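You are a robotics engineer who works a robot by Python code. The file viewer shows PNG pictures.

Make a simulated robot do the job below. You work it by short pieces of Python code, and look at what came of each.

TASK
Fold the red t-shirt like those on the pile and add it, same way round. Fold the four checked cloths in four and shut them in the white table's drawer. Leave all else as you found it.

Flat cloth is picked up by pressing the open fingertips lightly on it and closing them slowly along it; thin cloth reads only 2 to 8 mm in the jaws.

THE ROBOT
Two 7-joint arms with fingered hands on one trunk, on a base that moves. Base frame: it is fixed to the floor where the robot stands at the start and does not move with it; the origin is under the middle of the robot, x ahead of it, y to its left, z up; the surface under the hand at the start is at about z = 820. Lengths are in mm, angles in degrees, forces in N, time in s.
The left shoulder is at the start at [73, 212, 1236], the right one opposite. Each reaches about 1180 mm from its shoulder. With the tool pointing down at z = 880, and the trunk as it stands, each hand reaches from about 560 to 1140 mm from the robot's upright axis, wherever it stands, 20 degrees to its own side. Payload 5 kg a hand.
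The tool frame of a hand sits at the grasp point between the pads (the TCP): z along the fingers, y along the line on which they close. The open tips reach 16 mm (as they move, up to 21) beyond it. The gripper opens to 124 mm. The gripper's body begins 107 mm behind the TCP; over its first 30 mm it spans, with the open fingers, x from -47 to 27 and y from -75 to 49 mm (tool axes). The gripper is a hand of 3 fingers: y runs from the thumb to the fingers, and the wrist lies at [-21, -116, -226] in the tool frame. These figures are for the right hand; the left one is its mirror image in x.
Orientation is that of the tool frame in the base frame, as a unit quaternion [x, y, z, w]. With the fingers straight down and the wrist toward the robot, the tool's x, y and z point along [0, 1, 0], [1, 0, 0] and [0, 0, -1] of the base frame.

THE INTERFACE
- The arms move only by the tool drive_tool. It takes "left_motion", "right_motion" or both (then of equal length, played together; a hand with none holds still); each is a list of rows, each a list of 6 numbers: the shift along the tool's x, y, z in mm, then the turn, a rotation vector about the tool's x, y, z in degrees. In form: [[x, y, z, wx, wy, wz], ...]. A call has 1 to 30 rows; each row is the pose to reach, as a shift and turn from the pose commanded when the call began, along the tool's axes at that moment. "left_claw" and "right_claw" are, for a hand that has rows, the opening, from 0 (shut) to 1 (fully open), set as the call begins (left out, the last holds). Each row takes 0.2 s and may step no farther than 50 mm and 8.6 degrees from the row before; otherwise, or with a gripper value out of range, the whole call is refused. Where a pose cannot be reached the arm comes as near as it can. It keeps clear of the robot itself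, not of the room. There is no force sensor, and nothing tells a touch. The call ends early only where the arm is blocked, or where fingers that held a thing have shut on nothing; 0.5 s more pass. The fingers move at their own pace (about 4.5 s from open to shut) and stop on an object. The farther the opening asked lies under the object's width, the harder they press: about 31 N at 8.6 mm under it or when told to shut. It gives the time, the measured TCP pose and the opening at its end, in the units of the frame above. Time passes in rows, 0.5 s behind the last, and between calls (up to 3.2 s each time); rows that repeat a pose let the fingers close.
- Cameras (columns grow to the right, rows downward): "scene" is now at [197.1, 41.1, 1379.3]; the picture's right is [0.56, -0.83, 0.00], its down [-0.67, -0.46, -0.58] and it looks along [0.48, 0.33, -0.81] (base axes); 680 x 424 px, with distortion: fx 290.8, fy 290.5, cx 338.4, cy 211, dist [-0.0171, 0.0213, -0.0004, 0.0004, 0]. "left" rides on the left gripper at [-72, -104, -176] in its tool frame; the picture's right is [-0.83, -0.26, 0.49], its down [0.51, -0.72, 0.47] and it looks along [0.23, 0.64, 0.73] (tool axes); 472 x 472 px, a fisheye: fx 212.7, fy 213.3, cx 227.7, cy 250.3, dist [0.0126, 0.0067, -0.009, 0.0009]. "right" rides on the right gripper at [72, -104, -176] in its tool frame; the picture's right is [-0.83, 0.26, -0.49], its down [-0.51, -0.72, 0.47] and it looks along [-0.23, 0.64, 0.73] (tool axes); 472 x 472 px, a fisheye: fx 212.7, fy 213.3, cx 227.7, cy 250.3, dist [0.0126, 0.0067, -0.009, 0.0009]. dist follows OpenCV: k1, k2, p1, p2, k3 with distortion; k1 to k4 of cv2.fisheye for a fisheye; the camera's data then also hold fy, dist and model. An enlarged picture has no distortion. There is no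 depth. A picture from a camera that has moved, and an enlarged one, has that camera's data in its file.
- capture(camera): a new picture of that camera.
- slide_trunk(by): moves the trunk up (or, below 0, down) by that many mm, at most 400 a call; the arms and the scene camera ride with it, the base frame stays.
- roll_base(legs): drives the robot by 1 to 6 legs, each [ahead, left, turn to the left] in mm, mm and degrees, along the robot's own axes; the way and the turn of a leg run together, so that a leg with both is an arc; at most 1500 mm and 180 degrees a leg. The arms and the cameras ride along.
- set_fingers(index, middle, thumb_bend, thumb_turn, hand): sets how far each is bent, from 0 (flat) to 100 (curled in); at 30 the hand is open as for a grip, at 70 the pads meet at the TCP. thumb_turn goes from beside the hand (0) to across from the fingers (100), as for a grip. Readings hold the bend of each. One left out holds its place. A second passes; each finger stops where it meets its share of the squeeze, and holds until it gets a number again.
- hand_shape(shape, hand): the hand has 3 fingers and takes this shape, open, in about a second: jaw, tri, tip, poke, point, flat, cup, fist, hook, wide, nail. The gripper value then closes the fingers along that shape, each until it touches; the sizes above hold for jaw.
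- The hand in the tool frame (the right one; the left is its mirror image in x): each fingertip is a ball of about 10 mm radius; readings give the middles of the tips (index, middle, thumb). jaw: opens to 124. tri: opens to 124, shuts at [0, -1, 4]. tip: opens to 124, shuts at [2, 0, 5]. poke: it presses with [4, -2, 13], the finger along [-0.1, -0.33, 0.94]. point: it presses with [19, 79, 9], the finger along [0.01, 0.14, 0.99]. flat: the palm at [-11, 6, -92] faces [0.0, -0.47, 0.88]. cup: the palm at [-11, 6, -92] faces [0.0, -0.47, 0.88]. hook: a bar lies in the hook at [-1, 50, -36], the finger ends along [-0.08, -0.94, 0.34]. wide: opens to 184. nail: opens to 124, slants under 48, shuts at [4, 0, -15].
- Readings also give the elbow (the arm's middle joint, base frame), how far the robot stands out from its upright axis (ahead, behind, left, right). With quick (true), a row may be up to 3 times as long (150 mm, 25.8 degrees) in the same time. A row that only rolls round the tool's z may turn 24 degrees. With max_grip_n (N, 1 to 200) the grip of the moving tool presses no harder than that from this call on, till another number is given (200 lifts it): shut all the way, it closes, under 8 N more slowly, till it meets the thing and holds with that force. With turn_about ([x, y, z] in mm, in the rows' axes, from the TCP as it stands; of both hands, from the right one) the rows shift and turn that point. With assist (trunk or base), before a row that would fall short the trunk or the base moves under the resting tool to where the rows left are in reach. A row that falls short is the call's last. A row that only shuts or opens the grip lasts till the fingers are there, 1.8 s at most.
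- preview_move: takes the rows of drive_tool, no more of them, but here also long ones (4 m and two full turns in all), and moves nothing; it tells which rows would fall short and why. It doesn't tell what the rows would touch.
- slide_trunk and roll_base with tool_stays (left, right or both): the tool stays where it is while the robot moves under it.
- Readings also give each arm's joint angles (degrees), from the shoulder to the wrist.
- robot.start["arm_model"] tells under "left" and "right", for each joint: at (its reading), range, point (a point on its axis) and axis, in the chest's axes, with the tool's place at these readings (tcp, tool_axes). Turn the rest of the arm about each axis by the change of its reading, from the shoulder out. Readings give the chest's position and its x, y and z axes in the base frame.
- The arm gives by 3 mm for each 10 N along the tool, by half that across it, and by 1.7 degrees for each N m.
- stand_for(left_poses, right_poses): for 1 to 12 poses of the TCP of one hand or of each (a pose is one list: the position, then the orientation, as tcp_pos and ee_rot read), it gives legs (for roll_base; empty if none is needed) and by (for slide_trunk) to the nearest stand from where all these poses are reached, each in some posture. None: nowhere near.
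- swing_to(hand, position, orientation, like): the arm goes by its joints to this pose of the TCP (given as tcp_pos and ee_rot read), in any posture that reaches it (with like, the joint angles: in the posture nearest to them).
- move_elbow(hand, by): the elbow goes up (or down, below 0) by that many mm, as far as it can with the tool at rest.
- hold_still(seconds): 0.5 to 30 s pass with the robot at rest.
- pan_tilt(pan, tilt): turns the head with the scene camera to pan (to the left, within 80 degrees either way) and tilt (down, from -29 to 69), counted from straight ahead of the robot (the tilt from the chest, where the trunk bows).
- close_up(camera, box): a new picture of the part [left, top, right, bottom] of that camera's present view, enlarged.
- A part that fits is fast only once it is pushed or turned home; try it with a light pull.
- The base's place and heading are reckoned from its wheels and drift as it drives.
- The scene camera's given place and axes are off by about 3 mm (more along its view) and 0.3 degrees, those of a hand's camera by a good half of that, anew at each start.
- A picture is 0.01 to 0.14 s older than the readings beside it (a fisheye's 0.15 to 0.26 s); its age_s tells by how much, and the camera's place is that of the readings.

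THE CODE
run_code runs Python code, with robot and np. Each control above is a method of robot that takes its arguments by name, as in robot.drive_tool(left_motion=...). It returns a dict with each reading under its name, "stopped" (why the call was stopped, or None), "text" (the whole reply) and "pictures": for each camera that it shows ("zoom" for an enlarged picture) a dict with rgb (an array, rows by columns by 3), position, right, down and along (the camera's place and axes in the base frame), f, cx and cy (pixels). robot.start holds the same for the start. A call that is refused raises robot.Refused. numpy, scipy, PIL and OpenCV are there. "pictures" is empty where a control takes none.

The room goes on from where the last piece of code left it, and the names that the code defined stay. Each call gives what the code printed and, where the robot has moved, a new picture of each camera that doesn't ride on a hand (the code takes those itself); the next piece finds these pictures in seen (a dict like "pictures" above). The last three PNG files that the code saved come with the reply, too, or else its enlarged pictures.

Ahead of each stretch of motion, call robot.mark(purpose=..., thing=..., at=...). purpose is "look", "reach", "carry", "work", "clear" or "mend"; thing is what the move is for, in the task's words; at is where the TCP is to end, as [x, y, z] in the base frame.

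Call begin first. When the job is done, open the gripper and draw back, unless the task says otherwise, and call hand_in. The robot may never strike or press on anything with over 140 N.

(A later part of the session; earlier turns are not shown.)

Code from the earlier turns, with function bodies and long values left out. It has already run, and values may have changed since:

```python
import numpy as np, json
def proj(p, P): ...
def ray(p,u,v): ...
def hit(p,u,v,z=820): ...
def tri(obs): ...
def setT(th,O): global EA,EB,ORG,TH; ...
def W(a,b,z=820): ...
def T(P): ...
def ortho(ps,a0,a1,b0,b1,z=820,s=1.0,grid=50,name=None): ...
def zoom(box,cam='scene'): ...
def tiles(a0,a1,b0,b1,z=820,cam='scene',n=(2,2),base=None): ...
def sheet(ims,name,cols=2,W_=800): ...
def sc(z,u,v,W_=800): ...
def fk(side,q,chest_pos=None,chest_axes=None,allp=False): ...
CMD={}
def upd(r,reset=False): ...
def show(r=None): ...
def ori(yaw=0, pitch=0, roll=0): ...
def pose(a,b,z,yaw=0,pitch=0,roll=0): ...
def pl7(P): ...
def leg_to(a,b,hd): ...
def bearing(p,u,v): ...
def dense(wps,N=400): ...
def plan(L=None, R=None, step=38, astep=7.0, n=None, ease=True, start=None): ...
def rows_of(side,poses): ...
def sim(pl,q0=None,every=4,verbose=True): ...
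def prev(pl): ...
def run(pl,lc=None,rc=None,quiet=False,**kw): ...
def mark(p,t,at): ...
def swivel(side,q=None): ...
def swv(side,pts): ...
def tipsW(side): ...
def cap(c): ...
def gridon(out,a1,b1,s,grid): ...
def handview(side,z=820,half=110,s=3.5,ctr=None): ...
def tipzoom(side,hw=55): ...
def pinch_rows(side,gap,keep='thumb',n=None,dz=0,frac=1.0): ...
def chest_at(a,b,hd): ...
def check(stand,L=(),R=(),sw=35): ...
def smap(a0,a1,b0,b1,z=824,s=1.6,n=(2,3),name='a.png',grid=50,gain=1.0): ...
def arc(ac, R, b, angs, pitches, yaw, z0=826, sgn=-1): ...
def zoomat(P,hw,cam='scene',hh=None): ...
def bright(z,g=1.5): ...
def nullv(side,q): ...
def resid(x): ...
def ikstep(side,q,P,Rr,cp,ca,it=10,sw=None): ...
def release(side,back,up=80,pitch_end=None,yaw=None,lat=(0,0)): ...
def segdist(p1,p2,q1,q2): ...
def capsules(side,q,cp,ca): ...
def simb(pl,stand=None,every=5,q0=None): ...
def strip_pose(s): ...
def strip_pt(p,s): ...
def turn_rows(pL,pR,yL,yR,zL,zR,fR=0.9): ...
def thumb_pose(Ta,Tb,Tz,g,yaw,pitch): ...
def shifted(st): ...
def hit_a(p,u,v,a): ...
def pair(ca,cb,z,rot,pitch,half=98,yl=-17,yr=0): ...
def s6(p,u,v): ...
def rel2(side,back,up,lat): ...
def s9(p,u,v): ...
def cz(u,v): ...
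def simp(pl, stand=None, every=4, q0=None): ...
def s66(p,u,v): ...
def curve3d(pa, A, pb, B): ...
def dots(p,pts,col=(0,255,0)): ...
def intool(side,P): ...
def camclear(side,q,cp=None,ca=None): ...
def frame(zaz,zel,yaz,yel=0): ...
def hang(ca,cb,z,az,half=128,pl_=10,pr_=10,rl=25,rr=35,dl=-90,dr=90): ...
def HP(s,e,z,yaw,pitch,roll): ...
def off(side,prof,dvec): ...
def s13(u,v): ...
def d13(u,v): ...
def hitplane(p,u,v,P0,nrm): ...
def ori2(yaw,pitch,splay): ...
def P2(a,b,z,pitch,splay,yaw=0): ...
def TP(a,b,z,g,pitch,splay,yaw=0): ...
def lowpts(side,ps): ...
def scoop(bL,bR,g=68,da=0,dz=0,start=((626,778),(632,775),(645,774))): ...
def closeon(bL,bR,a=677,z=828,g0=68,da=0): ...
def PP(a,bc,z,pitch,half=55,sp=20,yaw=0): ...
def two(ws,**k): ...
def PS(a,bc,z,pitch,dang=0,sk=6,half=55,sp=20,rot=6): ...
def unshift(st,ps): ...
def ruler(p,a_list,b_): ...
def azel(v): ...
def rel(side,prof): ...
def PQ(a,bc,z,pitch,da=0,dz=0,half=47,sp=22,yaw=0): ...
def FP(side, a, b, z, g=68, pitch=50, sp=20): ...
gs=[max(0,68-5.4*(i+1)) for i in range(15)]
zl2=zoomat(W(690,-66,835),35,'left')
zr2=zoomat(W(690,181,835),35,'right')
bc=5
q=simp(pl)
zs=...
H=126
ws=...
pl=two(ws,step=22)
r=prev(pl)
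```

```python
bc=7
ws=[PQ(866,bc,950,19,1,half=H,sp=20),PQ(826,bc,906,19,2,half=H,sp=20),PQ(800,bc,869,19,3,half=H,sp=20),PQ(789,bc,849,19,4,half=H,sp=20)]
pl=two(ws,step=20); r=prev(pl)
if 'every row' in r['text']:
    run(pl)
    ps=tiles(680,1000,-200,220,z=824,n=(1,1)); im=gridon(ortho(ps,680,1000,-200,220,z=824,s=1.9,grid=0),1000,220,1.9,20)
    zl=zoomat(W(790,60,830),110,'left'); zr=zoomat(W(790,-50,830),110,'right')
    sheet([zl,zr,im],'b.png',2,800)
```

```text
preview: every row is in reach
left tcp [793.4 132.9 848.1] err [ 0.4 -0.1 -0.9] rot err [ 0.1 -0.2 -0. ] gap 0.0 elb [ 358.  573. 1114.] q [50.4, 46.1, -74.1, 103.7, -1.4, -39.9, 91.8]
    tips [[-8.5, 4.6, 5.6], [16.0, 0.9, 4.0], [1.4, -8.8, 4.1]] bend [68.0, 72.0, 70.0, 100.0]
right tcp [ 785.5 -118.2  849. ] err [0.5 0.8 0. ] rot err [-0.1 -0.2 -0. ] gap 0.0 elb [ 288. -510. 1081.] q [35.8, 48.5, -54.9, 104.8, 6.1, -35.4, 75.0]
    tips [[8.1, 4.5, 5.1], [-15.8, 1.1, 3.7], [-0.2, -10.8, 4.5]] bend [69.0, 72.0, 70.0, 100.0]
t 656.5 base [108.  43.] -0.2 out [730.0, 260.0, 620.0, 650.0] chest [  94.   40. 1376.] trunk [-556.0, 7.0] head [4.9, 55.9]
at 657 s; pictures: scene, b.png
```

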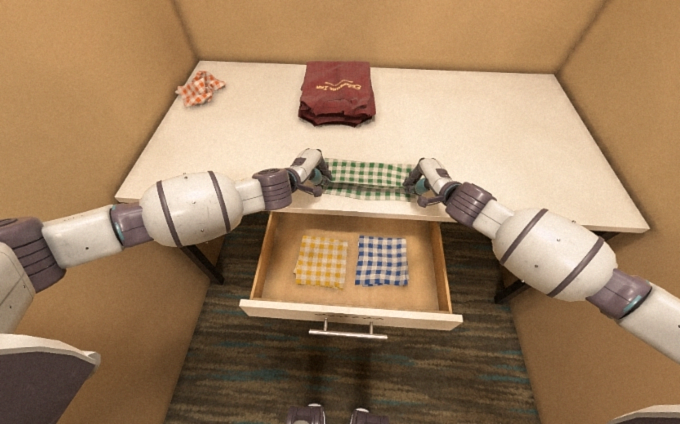

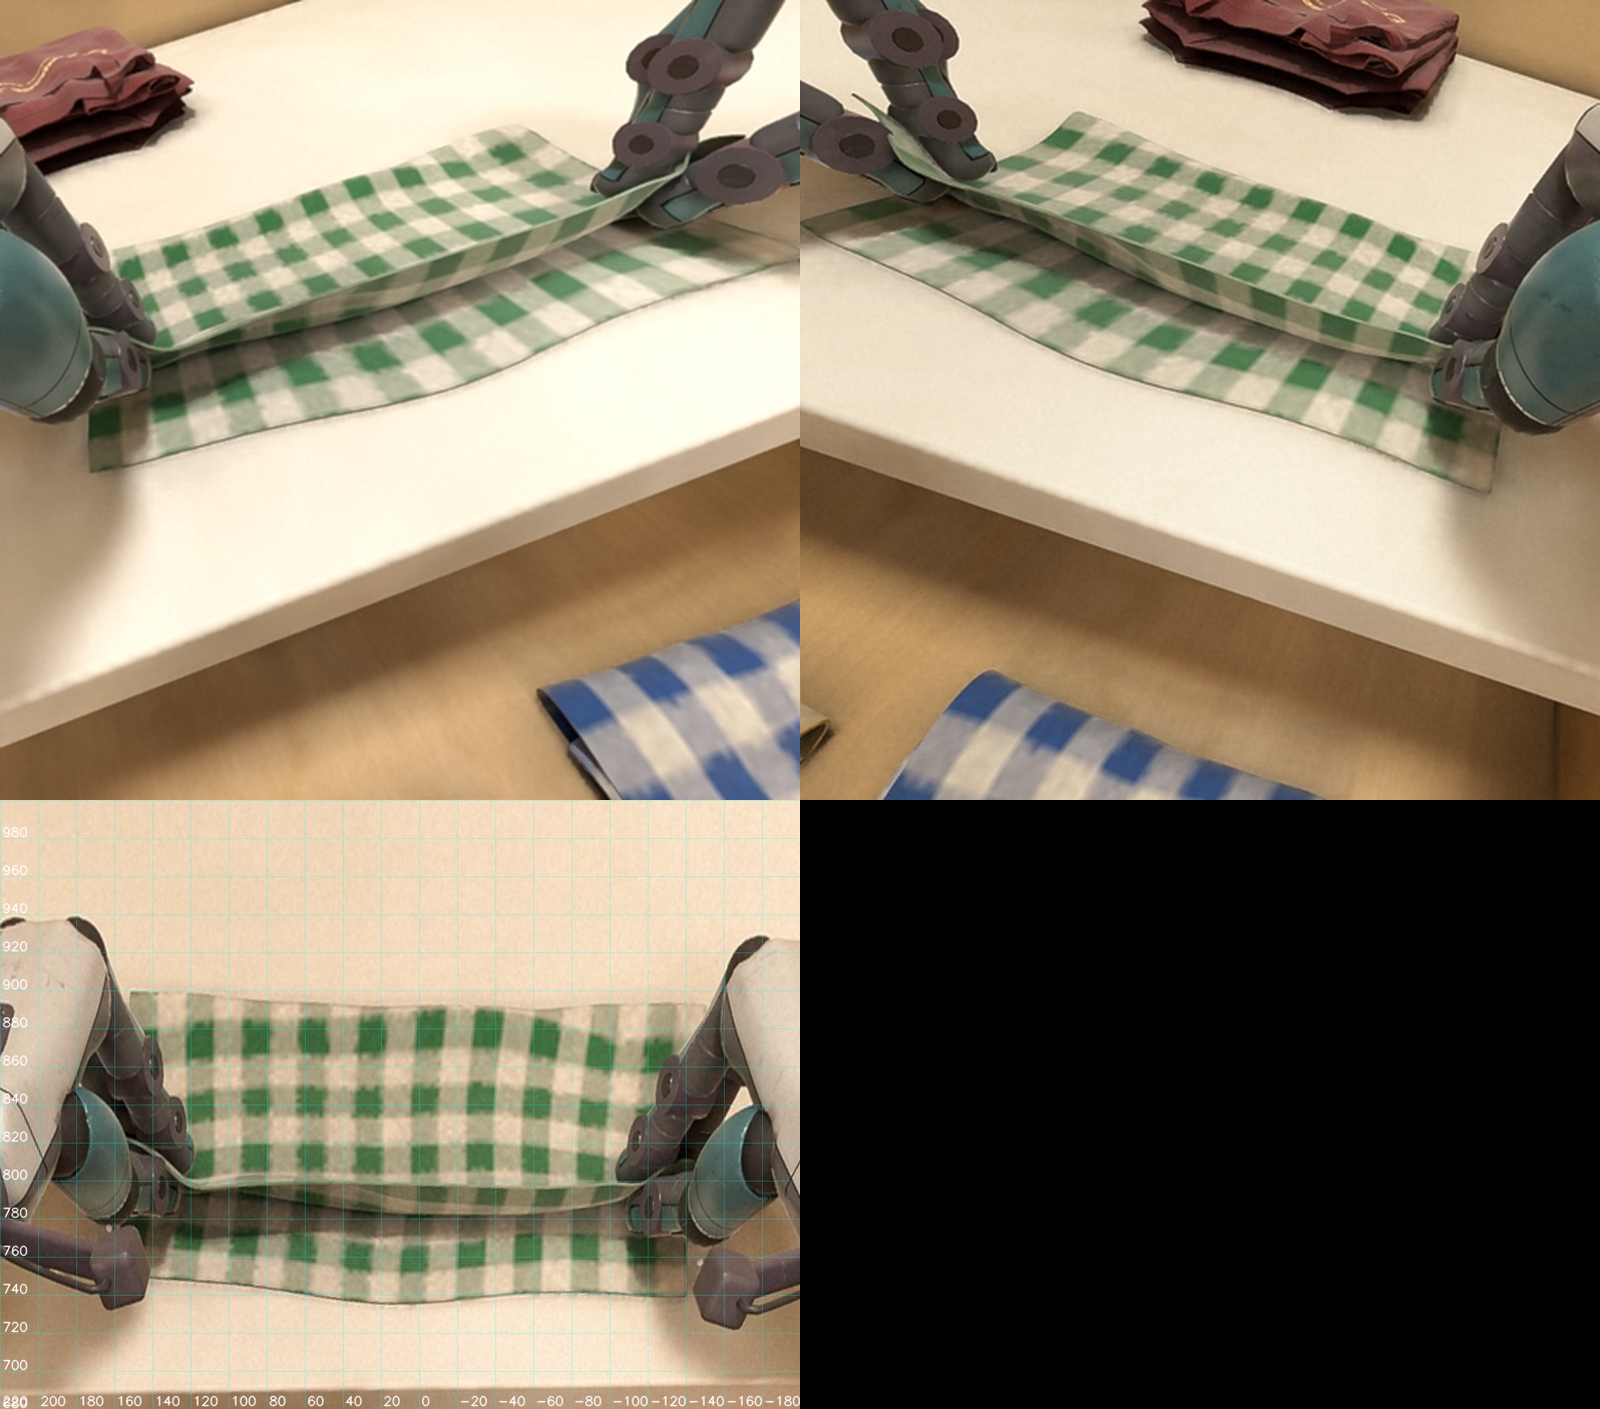

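```python
prof=[(1,1),(2,3),(3,5),(4,9),(5,17),(5,32)]
rl={k:off(k,prof,(-1,0)) for k in ('left','right')}; st={k:v[-1] for k,v in rl.items()}
def TH2(ca,cb,az,z,half=95,yl=0,yr=0,g=68):
    d=np.array([np.cos(np.radians(az)),np.sin(np.radians(az))])*half
    return TP(ca+d[0],cb+d[1],z,g,7,-8,yl),TP(ca-d[0],cb-d[1],z,g,7,8,yr)
w0=TH2(822,7,88.7,872,yl=-10,yr=14)
p1=two([w0],start=st,step=22)
pl={k:rl[k]+p1[k] for k in rl}
dn=[TH2(824,7,88.7,z,yl=-10,yr=14) for z in (858,846,838,834.5,833.2)]
n=26; rot=[]
for i in range(1,n+1):
    s=i/n; s=s-0.5*np.sin(2*np.pi*s)/(2*np.pi)
    rot.append(TH2(824+14*np.sin(np.pi*s)-8*s**3,7+3*s,88.7-87.9*s,833.2,yl=-10-48*s,yr=14-14*s))
full={'left':pl['left']+[w[0] for w in dn+rot],'right':pl['right']+[w[1] for w in dn+rot]}
r=prev(full); q=simp(full); print([camclear(s,q[s]) for s in q]); simb(full,every=0)
print(lowpts('left',rot[-1][0]),lowpts('right',rot[-1][1]),T(rot[-1][1][0]+rot[-1][1][1].apply([0,70,-70])).round())
mark('clear','green checked cloth',w0[1]); run(pl,lc=0.55,rc=0.55)
i1,_=handview('left',z=823,half=130,s=3,ctr=(820,65)); i2,_=handview('right',z=823,half=130,s=3,ctr=(820,-55))
ps=tiles(680,1000,-200,220,z=824,n=(1,1)); im=gridon(ortho(ps,680,1000,-200,220,z=824,s=1.9,grid=0),1000,220,1.9,20)
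sheet([i1,i2,im],'b.png',2,800)
```

```text
preview: every row is in reach
left plain: elbow end [ 544.  343. 1181.] b range 343.0 583.0 z min 1114.0 q [ 74.  15. -85.  50. 108. -39. -41.] e 0.0
right plain: elbow end [ 388. -420. 1067.] b range -522.0 -420.0 z min 1067.0 q [ 49.  35. -68. 105.  12. -65.  72.] e 0.0
[(105, 18), (106, 0)]
arms apart 69 max ik err 0.0 b range -516 553
{'wrist': array([ 903.,  123., 1047.]), 'cam': array([ 828.,   57., 1012.]), 'body': array([913.,  56., 937.])} {'wrist': array([ 622.,  -44., 1047.]), 'cam': array([ 639.,   55., 1012.]), 'body': array([684., -17., 937.])} [825.  -1. 919.]
left tcp [867.1  95.1 879.9] err [ 0.2  0.2 -0.4] rot err [0.  0.1 0.1] gap 67.6 elb [ 472.  511. 1187.] q [70.8, 37.0, -85.8, 92.0, 31.0, -46.3, 66.6]
    tips [[-8.2, 44.5, 3.8], [15.6, 43.7, 6.1], [0.3, -45.5, 3.2]] bend [48.0, 48.0, 48.0, 100.0]
right tcp [862.2 -77.1 880.5] err [0.3 0.8 0.2] rot err [-0.1  0.2  0. ] gap 68.4 elb [ 420. -466. 1149.] q [60.5, 41.9, -70.8, 92.9, 37.5, -44.6, 47.7]
    tips [[8.4, 44.4, 4.6], [-15.8, 43.7, 3.3], [-0.5, -44.8, 4.0]] bend [48.0, 48.0, 48.0, 100.0]
t 659.8 base [108.  43.] -0.2 out [850.0, 260.0, 550.0, 600.0] chest [  94.   40. 1376.] trunk [-556.0, 7.0] head [4.9, 55.9]
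at 660 s; pictures: scene, b.png
```

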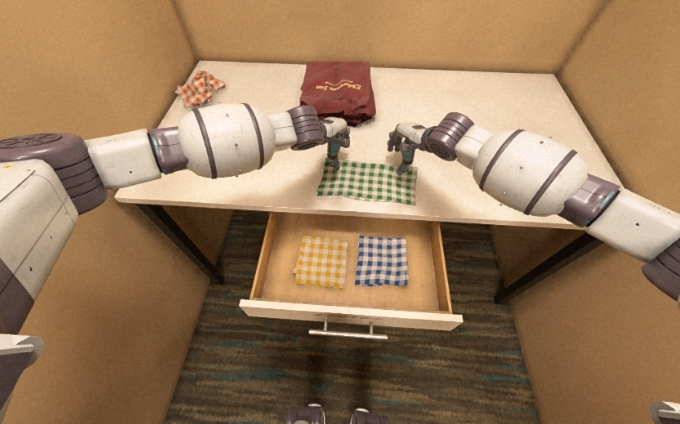

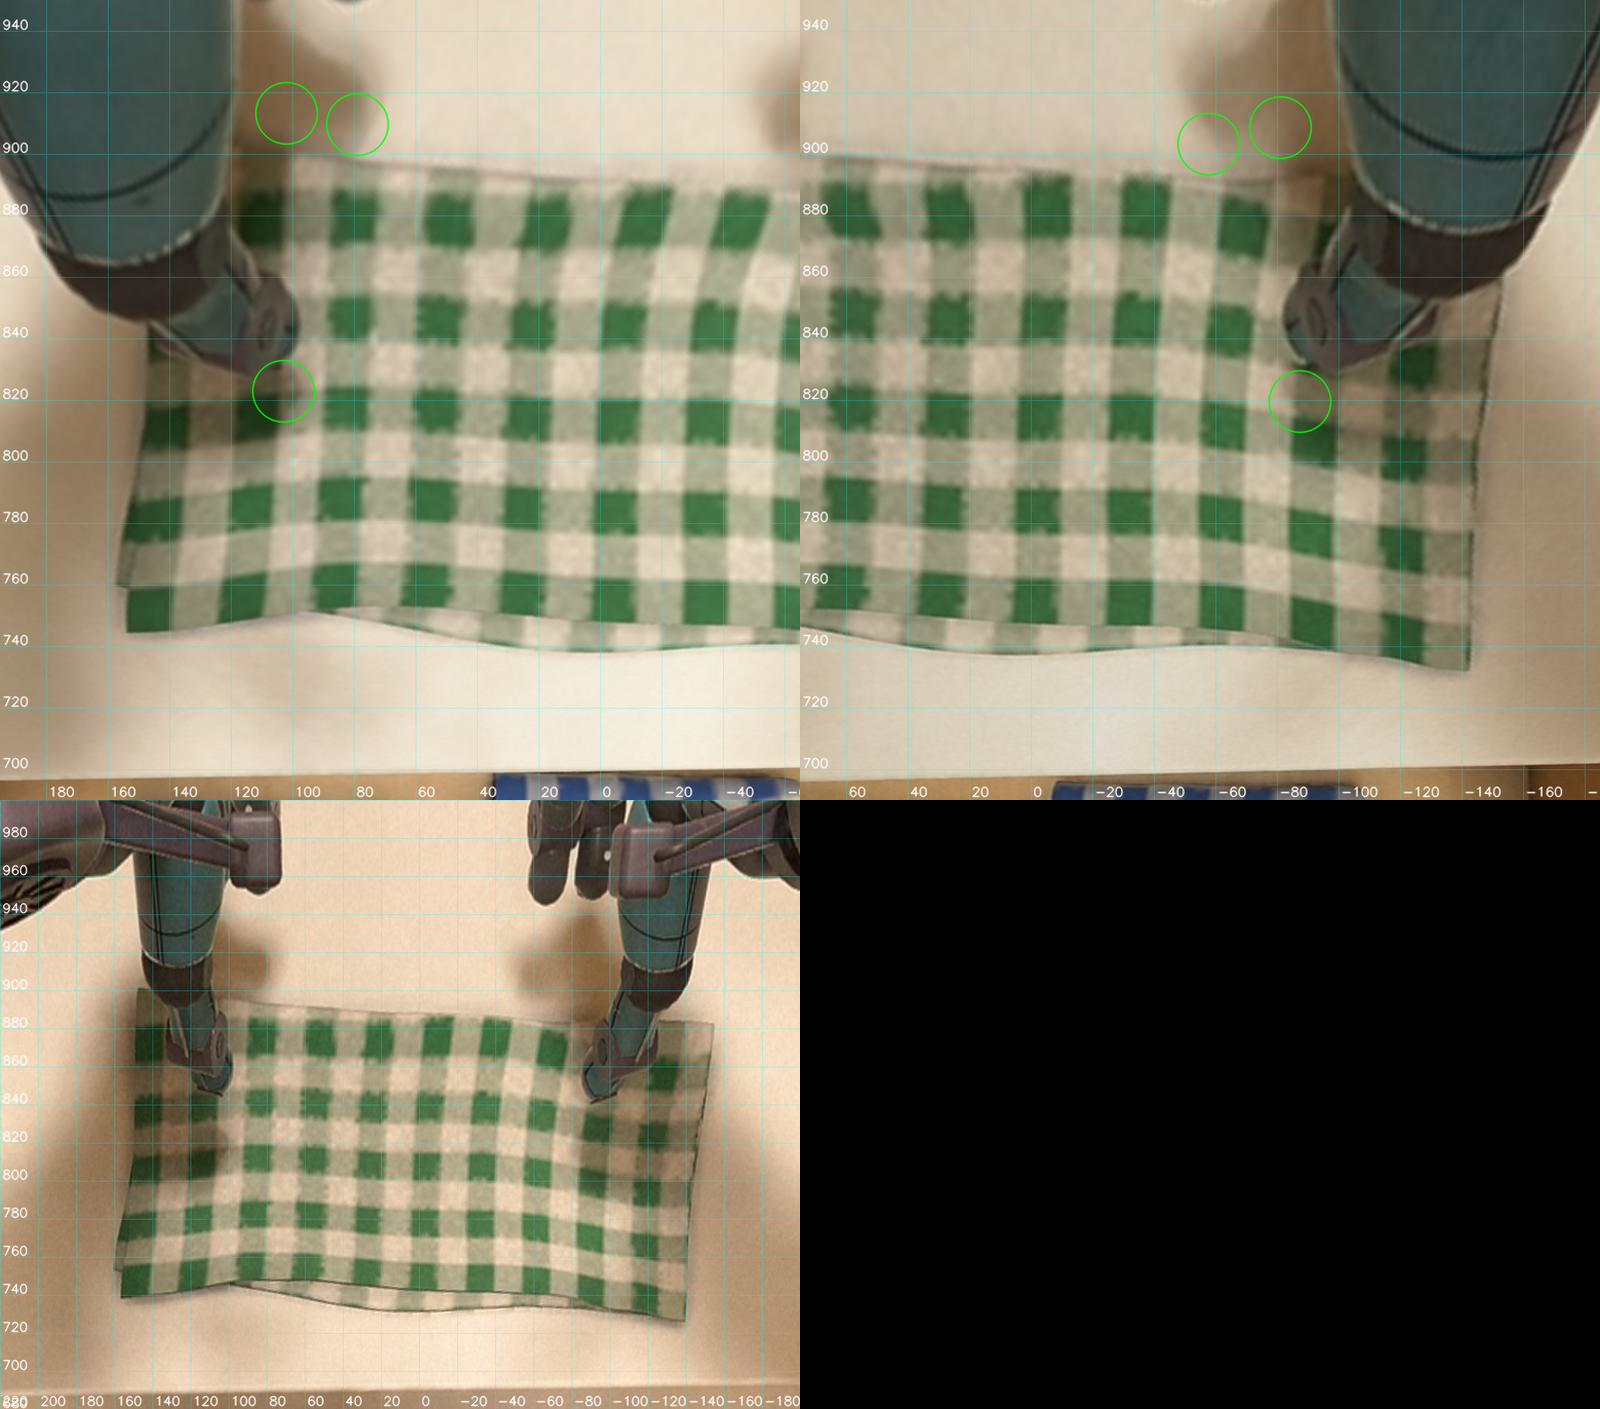

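```python
dn=[TH2(820,7,87,z,yl=-10,yr=14) for z in (858,846,838,834.5,833.2)]
rot=[]
for i in range(1,n+1):
    s=i/n; s=s-0.5*np.sin(2*np.pi*s)/(2*np.pi)
    rot.append(TH2(820+18*np.sin(np.pi*s**1.3)+1*s,7+3*s,87-85*s,833.2,yl=-10-48*s,yr=14-14*s))
pl={'left':[w[0] for w in dn+rot],'right':[w[1] for w in dn+rot]}
r=prev(pl)
if 'every row' in r['text']:
    mark('work','green checked cloth',rot[-1][1]); run(pl)
    i1,_=handview('left',z=823,half=200,s=2,ctr=(820,10)); i2,_=handview('right',z=823,half=130,s=3,ctr=(740,10))
    zs=zoomat(W(720,10,820),70)
    sheet([i1,i2,zs],'b.png',2,800)
```

```text
preview: every row is in reach
left tcp [938.9 -22.7 843.1] err [-0.3  0.5  1.6] rot err [ 0.4  0.  -0.2] gap 68.0 elb [ 546.  338. 1183.] q [74.5, 14.5, -85.2, 48.2, 108.5, -39.7, -41.2]
    tips [[-8.2, 44.5, 3.8], [15.6, 43.7, 6.1], [-0.5, -44.3, 4.2]] bend [48.0, 48.0, 48.0, 100.0]
right tcp [769.8   7.2 844.9] err [0.4 0.9 3.4] rot err [ 0.4  0.2 -0.3] gap 68.4 elb [ 393. -420. 1071.] q [49.3, 35.1, -67.5, 104.3, 13.2, -64.4, 71.7]
    tips [[8.4, 44.4, 4.6], [-15.8, 43.7, 3.3], [0.3, -44.8, 4.3]] bend [48.0, 48.0, 48.0, 100.0]
t 667.1 base [108.  43.] -0.2 out [900.0, 260.0, 380.0, 550.0] chest [  93.   40. 1376.] trunk [-556.0, 7.0] head [4.9, 55.9]
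at 667 s; pictures: scene, b.png
```

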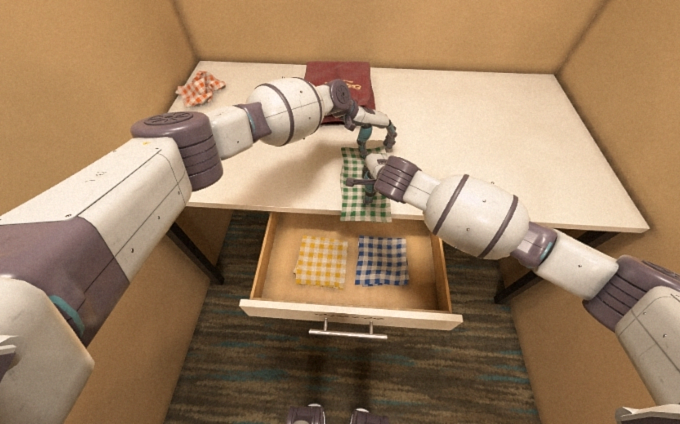

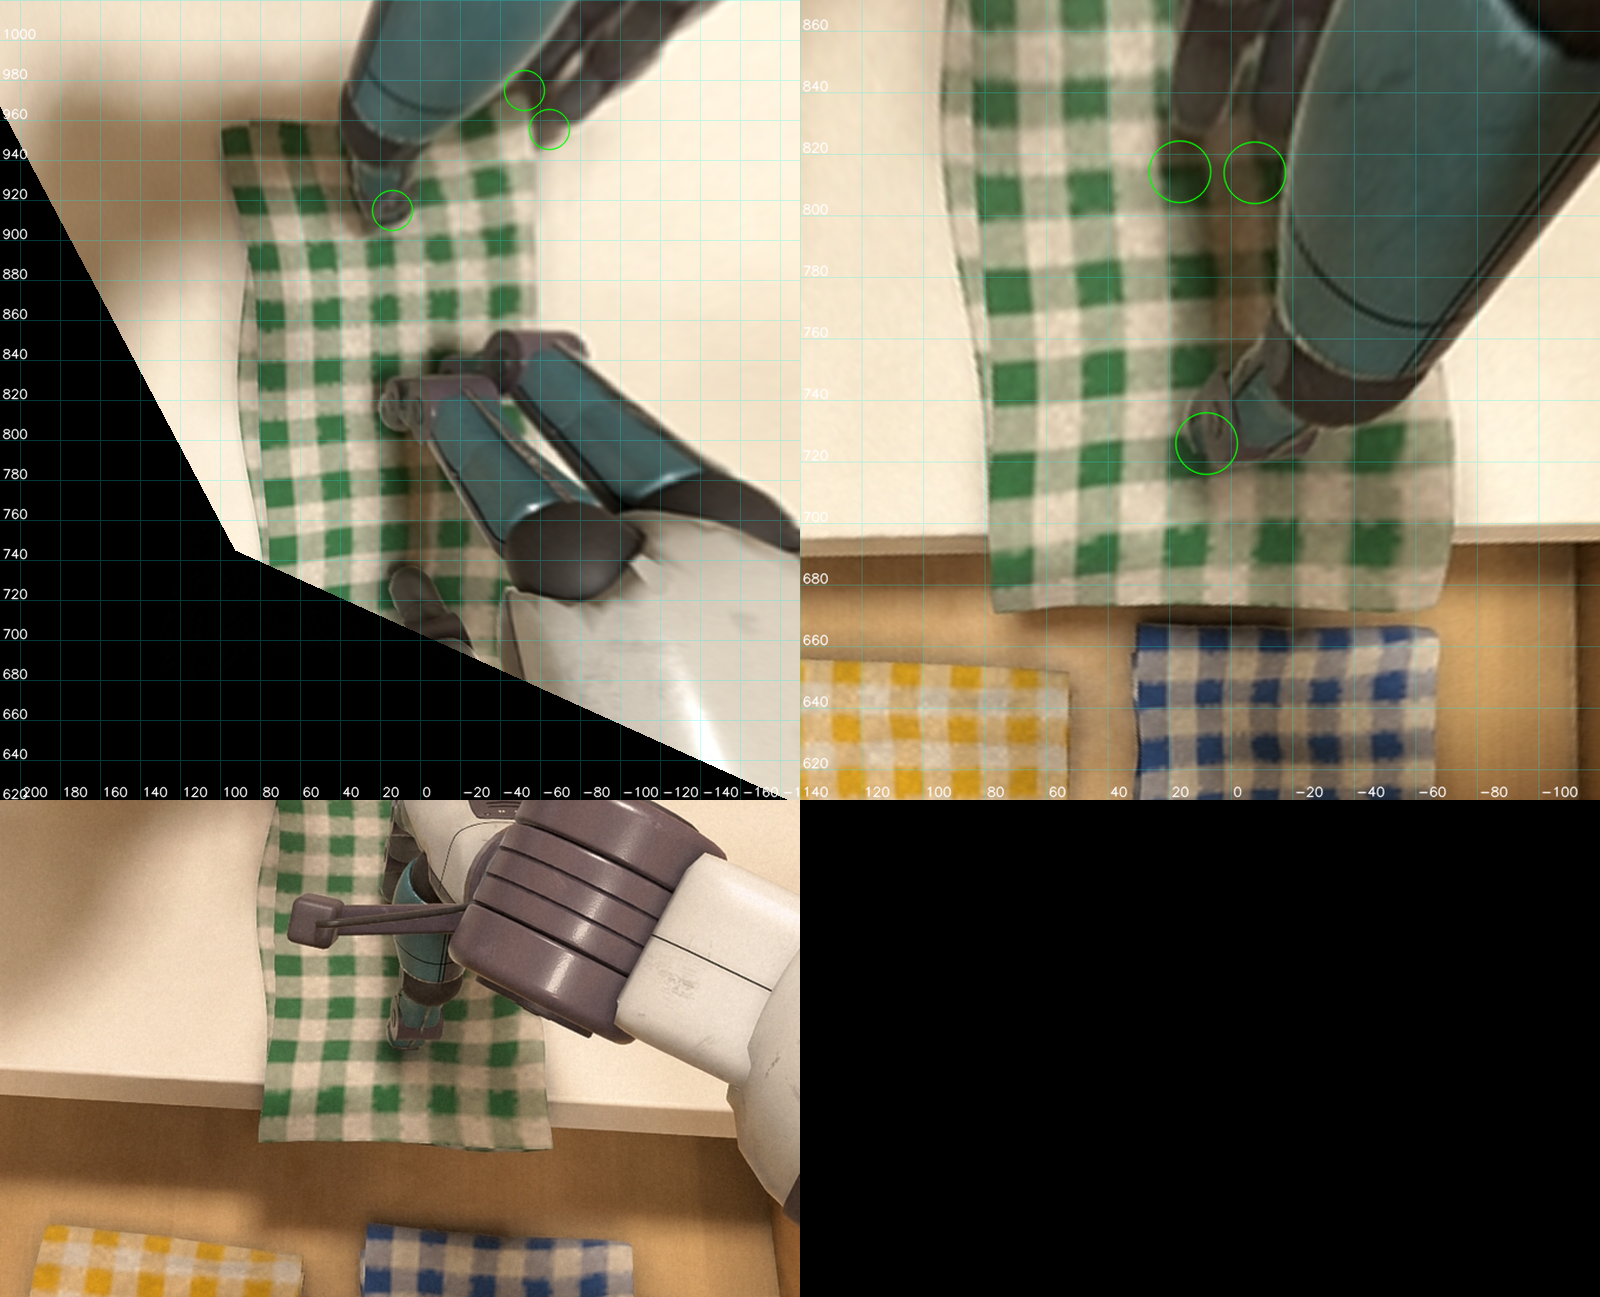

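```python
pre={k:off(k,[(2,0),(4.5,0),(4.5,6),(5,18),(6,36)],(-1,0)) for k in ('left','right')}; st={k:v[-1] for k,v in pre.items()}
Lw=[P2(850,80,925,18,-12,-38),P2(700,115,930,38,-18,-14),TP(625,66,845,68,48,-21),TP(628,54,786,68,50,-21)]
Rw=[P2(720,-45,915,18,12,0),P2(665,-70,915,36,18,0),TP(625,-56,845,68,48,21),TP(632,-50,786,68,50,21)]
p3=plan(Lw,Rw,start=st,step=36,astep=7.5)
pl={k:pre[k]+p3[k] for k in pre}; print(len(pl['left']))
r=prev(pl); q=simp(pl); simb(pl,every=0); print([camclear(s,q[s]) for s in q])
print([round(np.linalg.norm((a[0]+a[1].apply([-72,-104,-176]))-(b[0]+b[1].apply([72,-104,-176])))) for a,b in zip(pl['left'],pl['right'])])
print([T(w[0]+w[1].apply([0,-44,3])).round()[[0,2]].tolist() for w in pl['left']][-10:])
print([T(w[0]+w[1].apply([0,-44,3])).round()[[0,2]].tolist() for w in pl['right']][5:])
```

```text
27
preview: every row is in reach
left plain: elbow end [  2. 282. 907.] b range 282.0 593.0 z min 907.0 q [ -9.   5. -16. 107. -52.  -0.  65.] e 0.0
right plain: elbow end [ 174. -482. 1012.] b range -535.0 -420.0 z min 1012.0 q [ 15.  44. -57. 108. -78. -40. 127.] e 0.0
arms apart 30 max ik err 0.0 b range -491 615
[(106, 0), (106, 0)]
[189, 189, 189, 189, 189, 189, 188, 189, 192, 196, 201, 208, 214, 217, 218, 218, 216, 212, 200, 170, 140, 118, 110, 105, 102, 99, 98]
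[[679.0, 902.0], [659.0, 898.0], [641.0, 883.0], [629.0, 864.0], [625.0, 847.0], [625.0, 833.0], [626.0, 819.0], [626.0, 807.0], [627.0, 796.0], [628.0, 786.0]]
[[718.0, 872.0], [715.0, 876.0], [712.0, 879.0], [708.0, 884.0], [703.0, 889.0], [697.0, 893.0], [690.0, 897.0], [682.0, 899.0], [673.0, 897.0], [663.0, 895.0], [652.0, 892.0], [641.0, 890.0], [634.0, 888.0], [629.0, 884.0], [626.0, 874.0], [624.0, 860.0], [625.0, 847.0], [626.0, 834.0], [627.0, 821.0], [628.0, 809.0], [630.0, 797.0], [632.0, 786.0]]
at 667 s; pictures: scene
```

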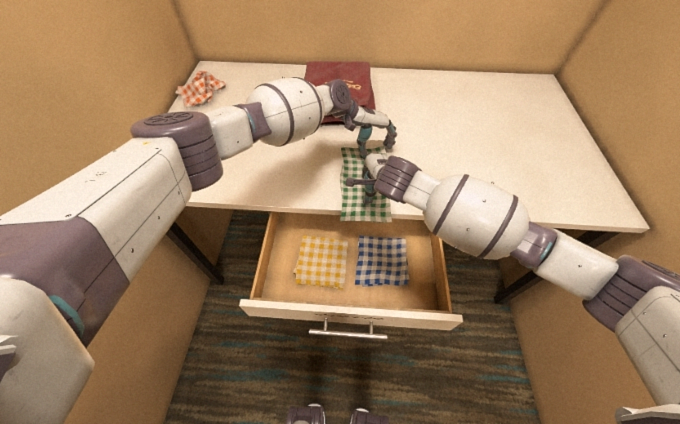

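```python
mark('reach','green checked cloth',Rw[-1]); run(pl)
zs=zoomat(W(685,5,810),55); zl=zoomat(W(685,5,810),80,'left'); zr=zoomat(W(685,5,810),80,'right')
sheet([zl,zr,zs],'b.png',2,800)
```

```text
left tcp [654.4  55.  821.1] err [ 0.3 -0.  -0.4] rot err [ 0.3 -0.   0. ] gap 68.4 elb [ 64. 407. 922.] q [-1.5, 21.2, -32.4, 107.2, -82.6, -19.1, 108.7]
    tips [[-8.2, 44.5, 3.8], [15.6, 43.7, 6.1], [-0.5, -44.3, 4.2]] bend [48.0, 48.0, 48.0, 100.0]
right tcp [658.4 -50.2 821.4] err [ 0.2  0.9 -0.1] rot err [0.1 0.1 0.1] gap 68.8 elb [ 177. -483. 1014.] q [15.5, 44.1, -57.5, 108.0, -77.8, -40.9, 126.7]
    tips [[8.4, 44.4, 4.6], [-15.8, 43.7, 3.3], [-0.4, -45.9, 4.1]] bend [48.0, 48.0, 48.0, 100.0]
t 673.1 base [108.  43.] -0.2 out [610.0, 260.0, 450.0, 620.0] chest [  94.   40. 1376.] trunk [-556.0, 7.0] head [4.9, 55.9]
at 673 s; pictures: scene, b.png
```

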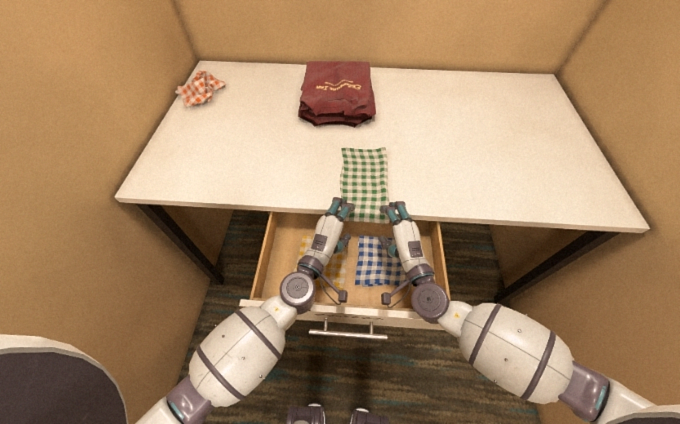

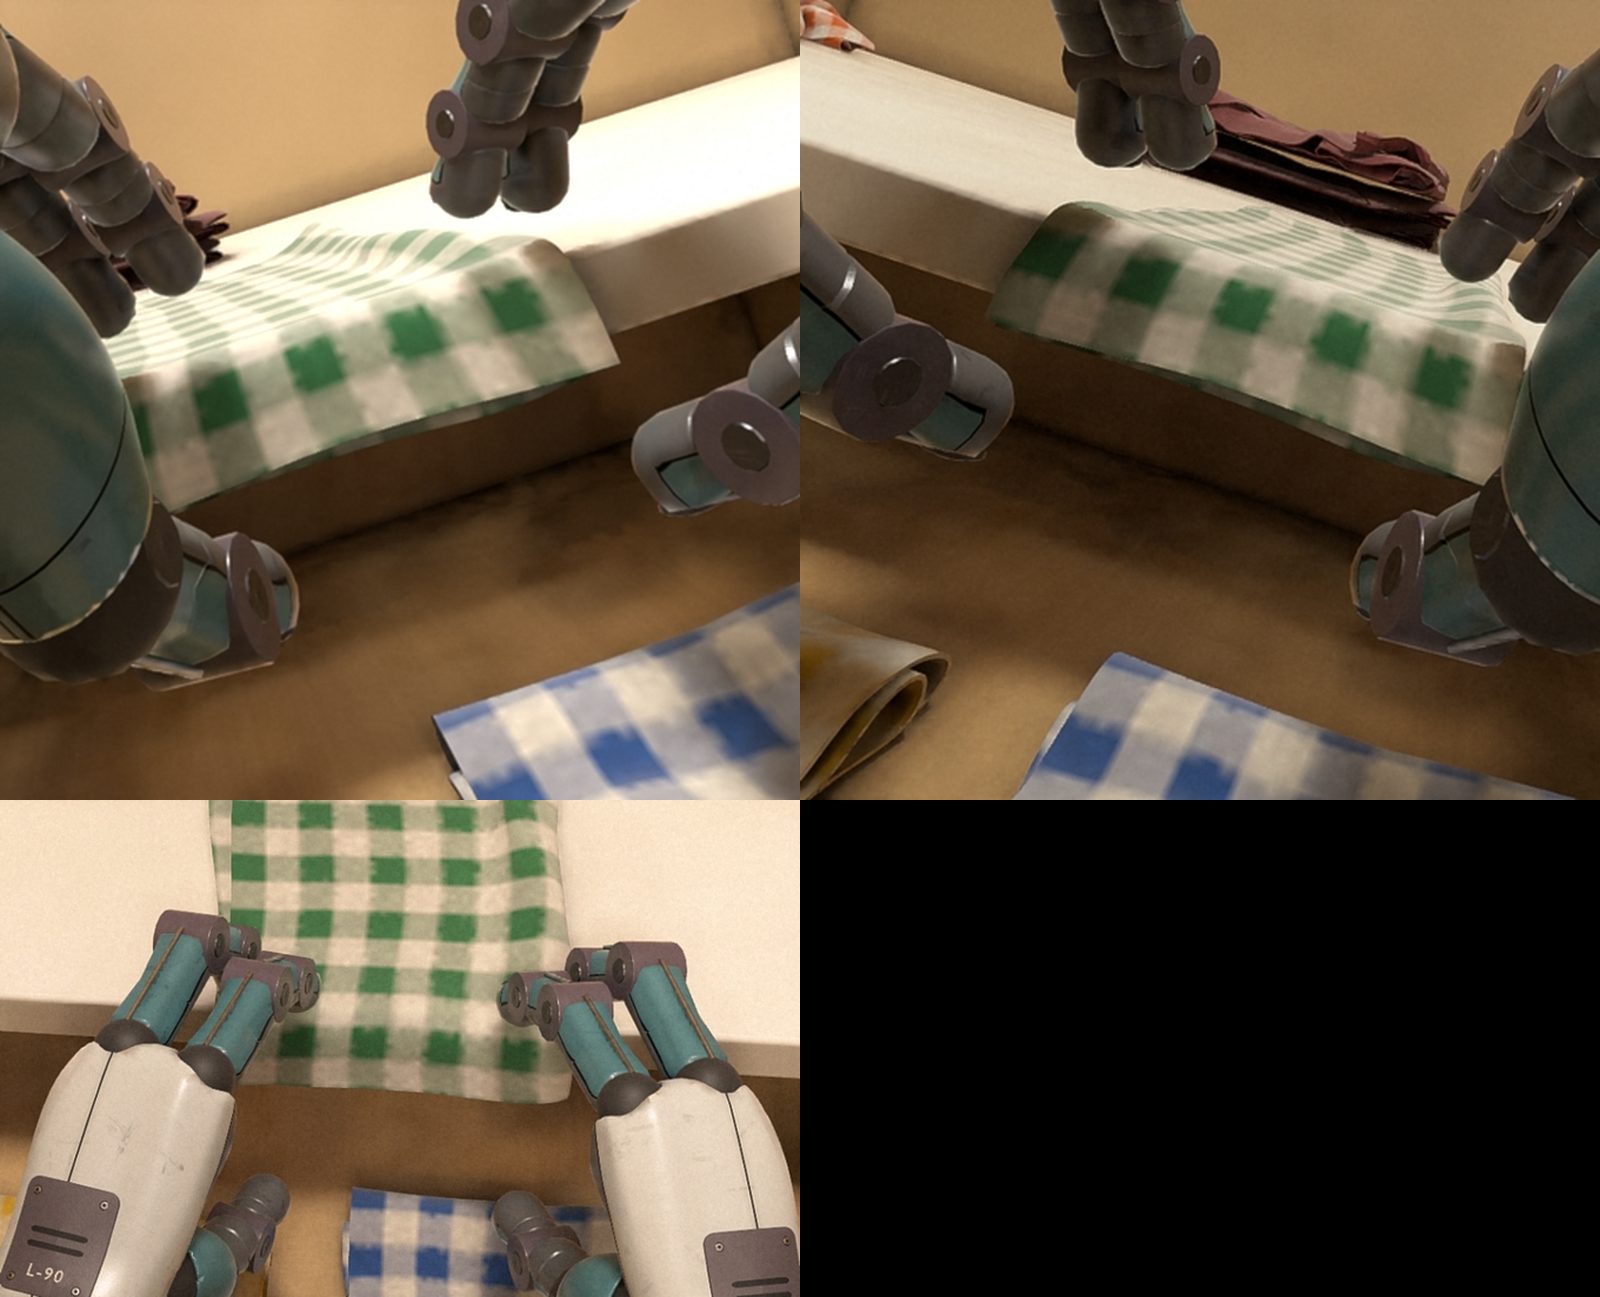

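```python
print(T(tri([sc(zl,620,362),sc(zs,572,295)])[0]).round(), T(tri([sc(zl,272,473),sc(zr,330,358),sc(zs,312,287)])[0]).round(), T(tri([sc(zl,462,408),sc(zr,545,437),sc(zs,455,300)])[0]).round())
pL=[(633,779),(642,775),(655,774),(670,774),(684,775),(692,777),(690,783),(685,790),(681,799),(679,809),(678,819),(678,827)]
pR=[(a+3,z) for a,z in pL]
pl={'left':[TP(a,54,z,68,50,-21) for a,z in pL],'right':[TP(a,-50,z,68,50,21) for a,z in pR]}
run(pl)
zs=zoomat(W(685,5,820),45); zl=zoomat(W(685,0,830),80,'left'); zr=zoomat(W(685,5,830),80,'right')
sheet([zl,zr,zs],'b.png',2,700)
```

```text
[687. -68. 784.] [674.  38. 795.] [677. -20. 793.]
left tcp [704.5  55.4 861.3] err [ 0.3  0.4 -1.2] rot err [ 0.1 -0.  -0.1] gap 68.4 elb [120. 421. 924.] q [5.5, 23.1, -34.5, 107.9, -65.1, -21.5, 95.5]
    tips [[-8.2, 44.5, 3.8], [15.6, 43.7, 6.1], [-0.5, -44.3, 4.2]] bend [48.0, 48.0, 48.0, 100.0]
right tcp [707.6 -50.6 862.1] err [ 0.4  0.4 -0.4] rot err [0.2 0.1 0.2] gap 68.8 elb [ 206. -482. 1019.] q [19.9, 43.8, -55.4, 108.9, -68.8, -37.7, 120.3]
    tips [[8.4, 44.4, 4.6], [-15.8, 43.7, 3.3], [-0.4, -45.9, 4.1]] bend [48.0, 48.0, 48.0, 100.0]
t 676.1 base [108.  43.] -0.2 out [660.0, 260.0, 470.0, 620.0] chest [  94.   40. 1376.] trunk [-556.0, 7.0] head [4.9, 55.9]
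at 676 s; pictures: scene, b.png
```

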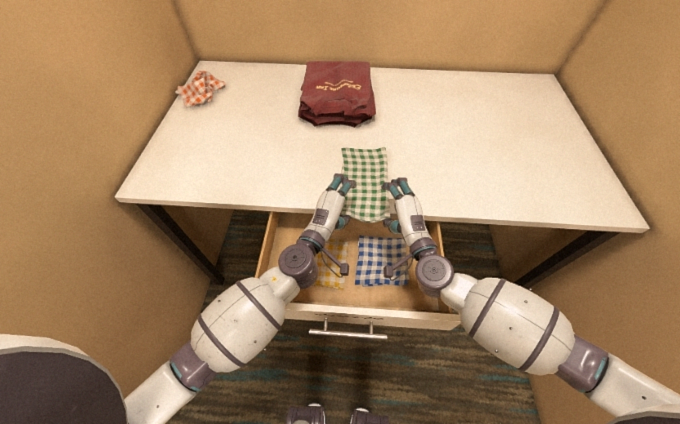

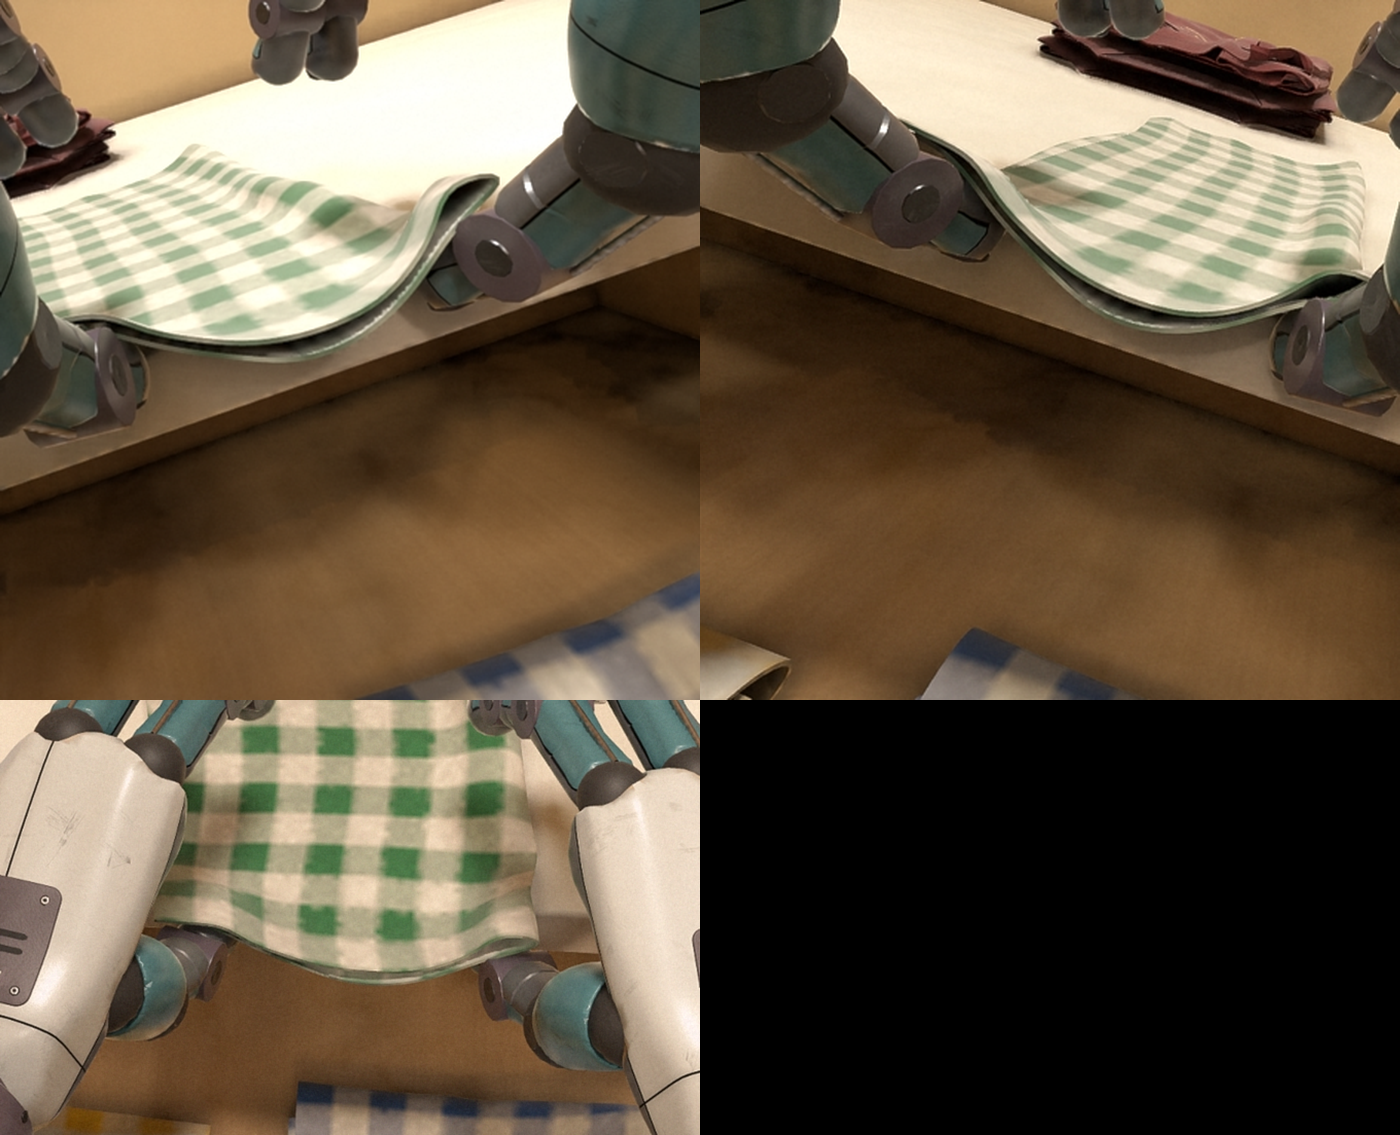

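```python
gs=[max(0,68-5.4*(i+1)) for i in range(15)]
pl={'left':[TP(678+3*min(1,(i+1)/6),54,827+0.2*i,gg,50-4*min(1,(i+1)/10),-21) for i,gg in enumerate(gs)],
    'right':[TP(681+3*min(1,(i+1)/6),-50,827+0.2*i,gg,50-4*min(1,(i+1)/10),21) for i,gg in enumerate(gs)]}
run(pl,lc=0,rc=0,quiet=True)
H=53
ws=[PQ(702,2,900,44,half=H,sp=21),PQ(722,-4,1020,38,half=H,sp=21),PQ(722,-10,1140,33,half=H,sp=21)]
pl=two(ws,step=32); r=prev(pl); q=simp(pl)
if 'every row' in r['text']:
    mark('carry','green checked cloth',ws[-1][1]); run(pl,quiet=True)
    upd(robot.roll_base(legs=[leg_to(-20,0,0)]),True); show()
```

```text
preview: every row is in reach
left plain: elbow end [ 352.  499. 1038.] b range 441.0 507.0 z min 932.0 q [ 40.  34. -44. 133.   2. -70.  65.] e 0.0
right plain: elbow end [ 324. -559. 1182.] b range -559.0 -489.0 z min 1024.0 q [ 52.  57. -57. 135.   6. -58.  84.] e 0.0
left tcp [ 596.1    2.2 1138.8] err [0. 0. 0.] rot err [0. 0. 0.] gap 0.0 elb [ 223.  457. 1039.] q [40.4, 34.3, -44.4, 132.9, 2.2, -69.3, 65.0]
    tips [[-9.6, 8.1, 5.4], [10.0, 5.4, 5.8], [-3.0, -8.9, 4.6]] bend [69.0, 70.0, 70.0, 100.0]
right tcp [ 595.6 -103.9 1139.7] err [0. 0. 0.] rot err [0. 0. 0.] gap 0.0 elb [ 200. -601. 1182.] q [52.3, 57.3, -57.3, 134.9, 6.1, -57.6, 83.5]
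    tips [[8.9, 6.3, 6.0], [-14.8, 2.9, 4.2], [0.1, -9.0, 4.5]] bend [69.0, 72.0, 70.0, 100.0]
t 685.1 base [-22.  -6.] 0.5 out [660.0, 260.0, 550.0, 690.0] chest [ -33.   -4. 1376.] trunk [-556.0, 7.0] head [4.9, 55.9]
at 685 s; pictures: scene
```

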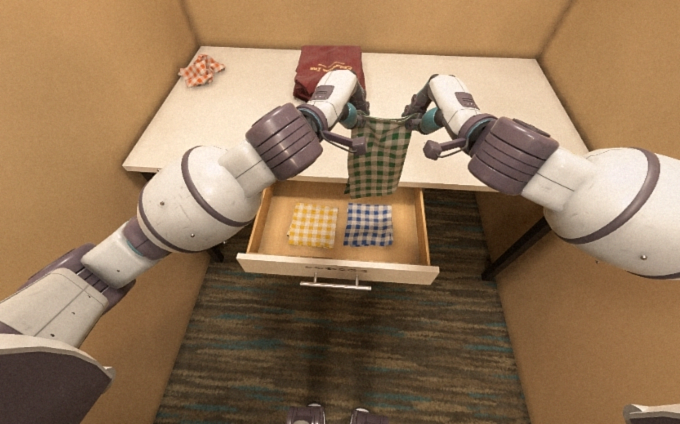

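```python
C=(CMD['left'][0]+CMD['right'][0])/2-np.array([0,0,200])
zs=zoomat(C,90); zl=zoomat(C,100,'left'); zr=zoomat(C,100,'right')
sheet([zl,zr,zs],'b.png',2,800)
```

```text
at 687 s; pictures: b.png
```

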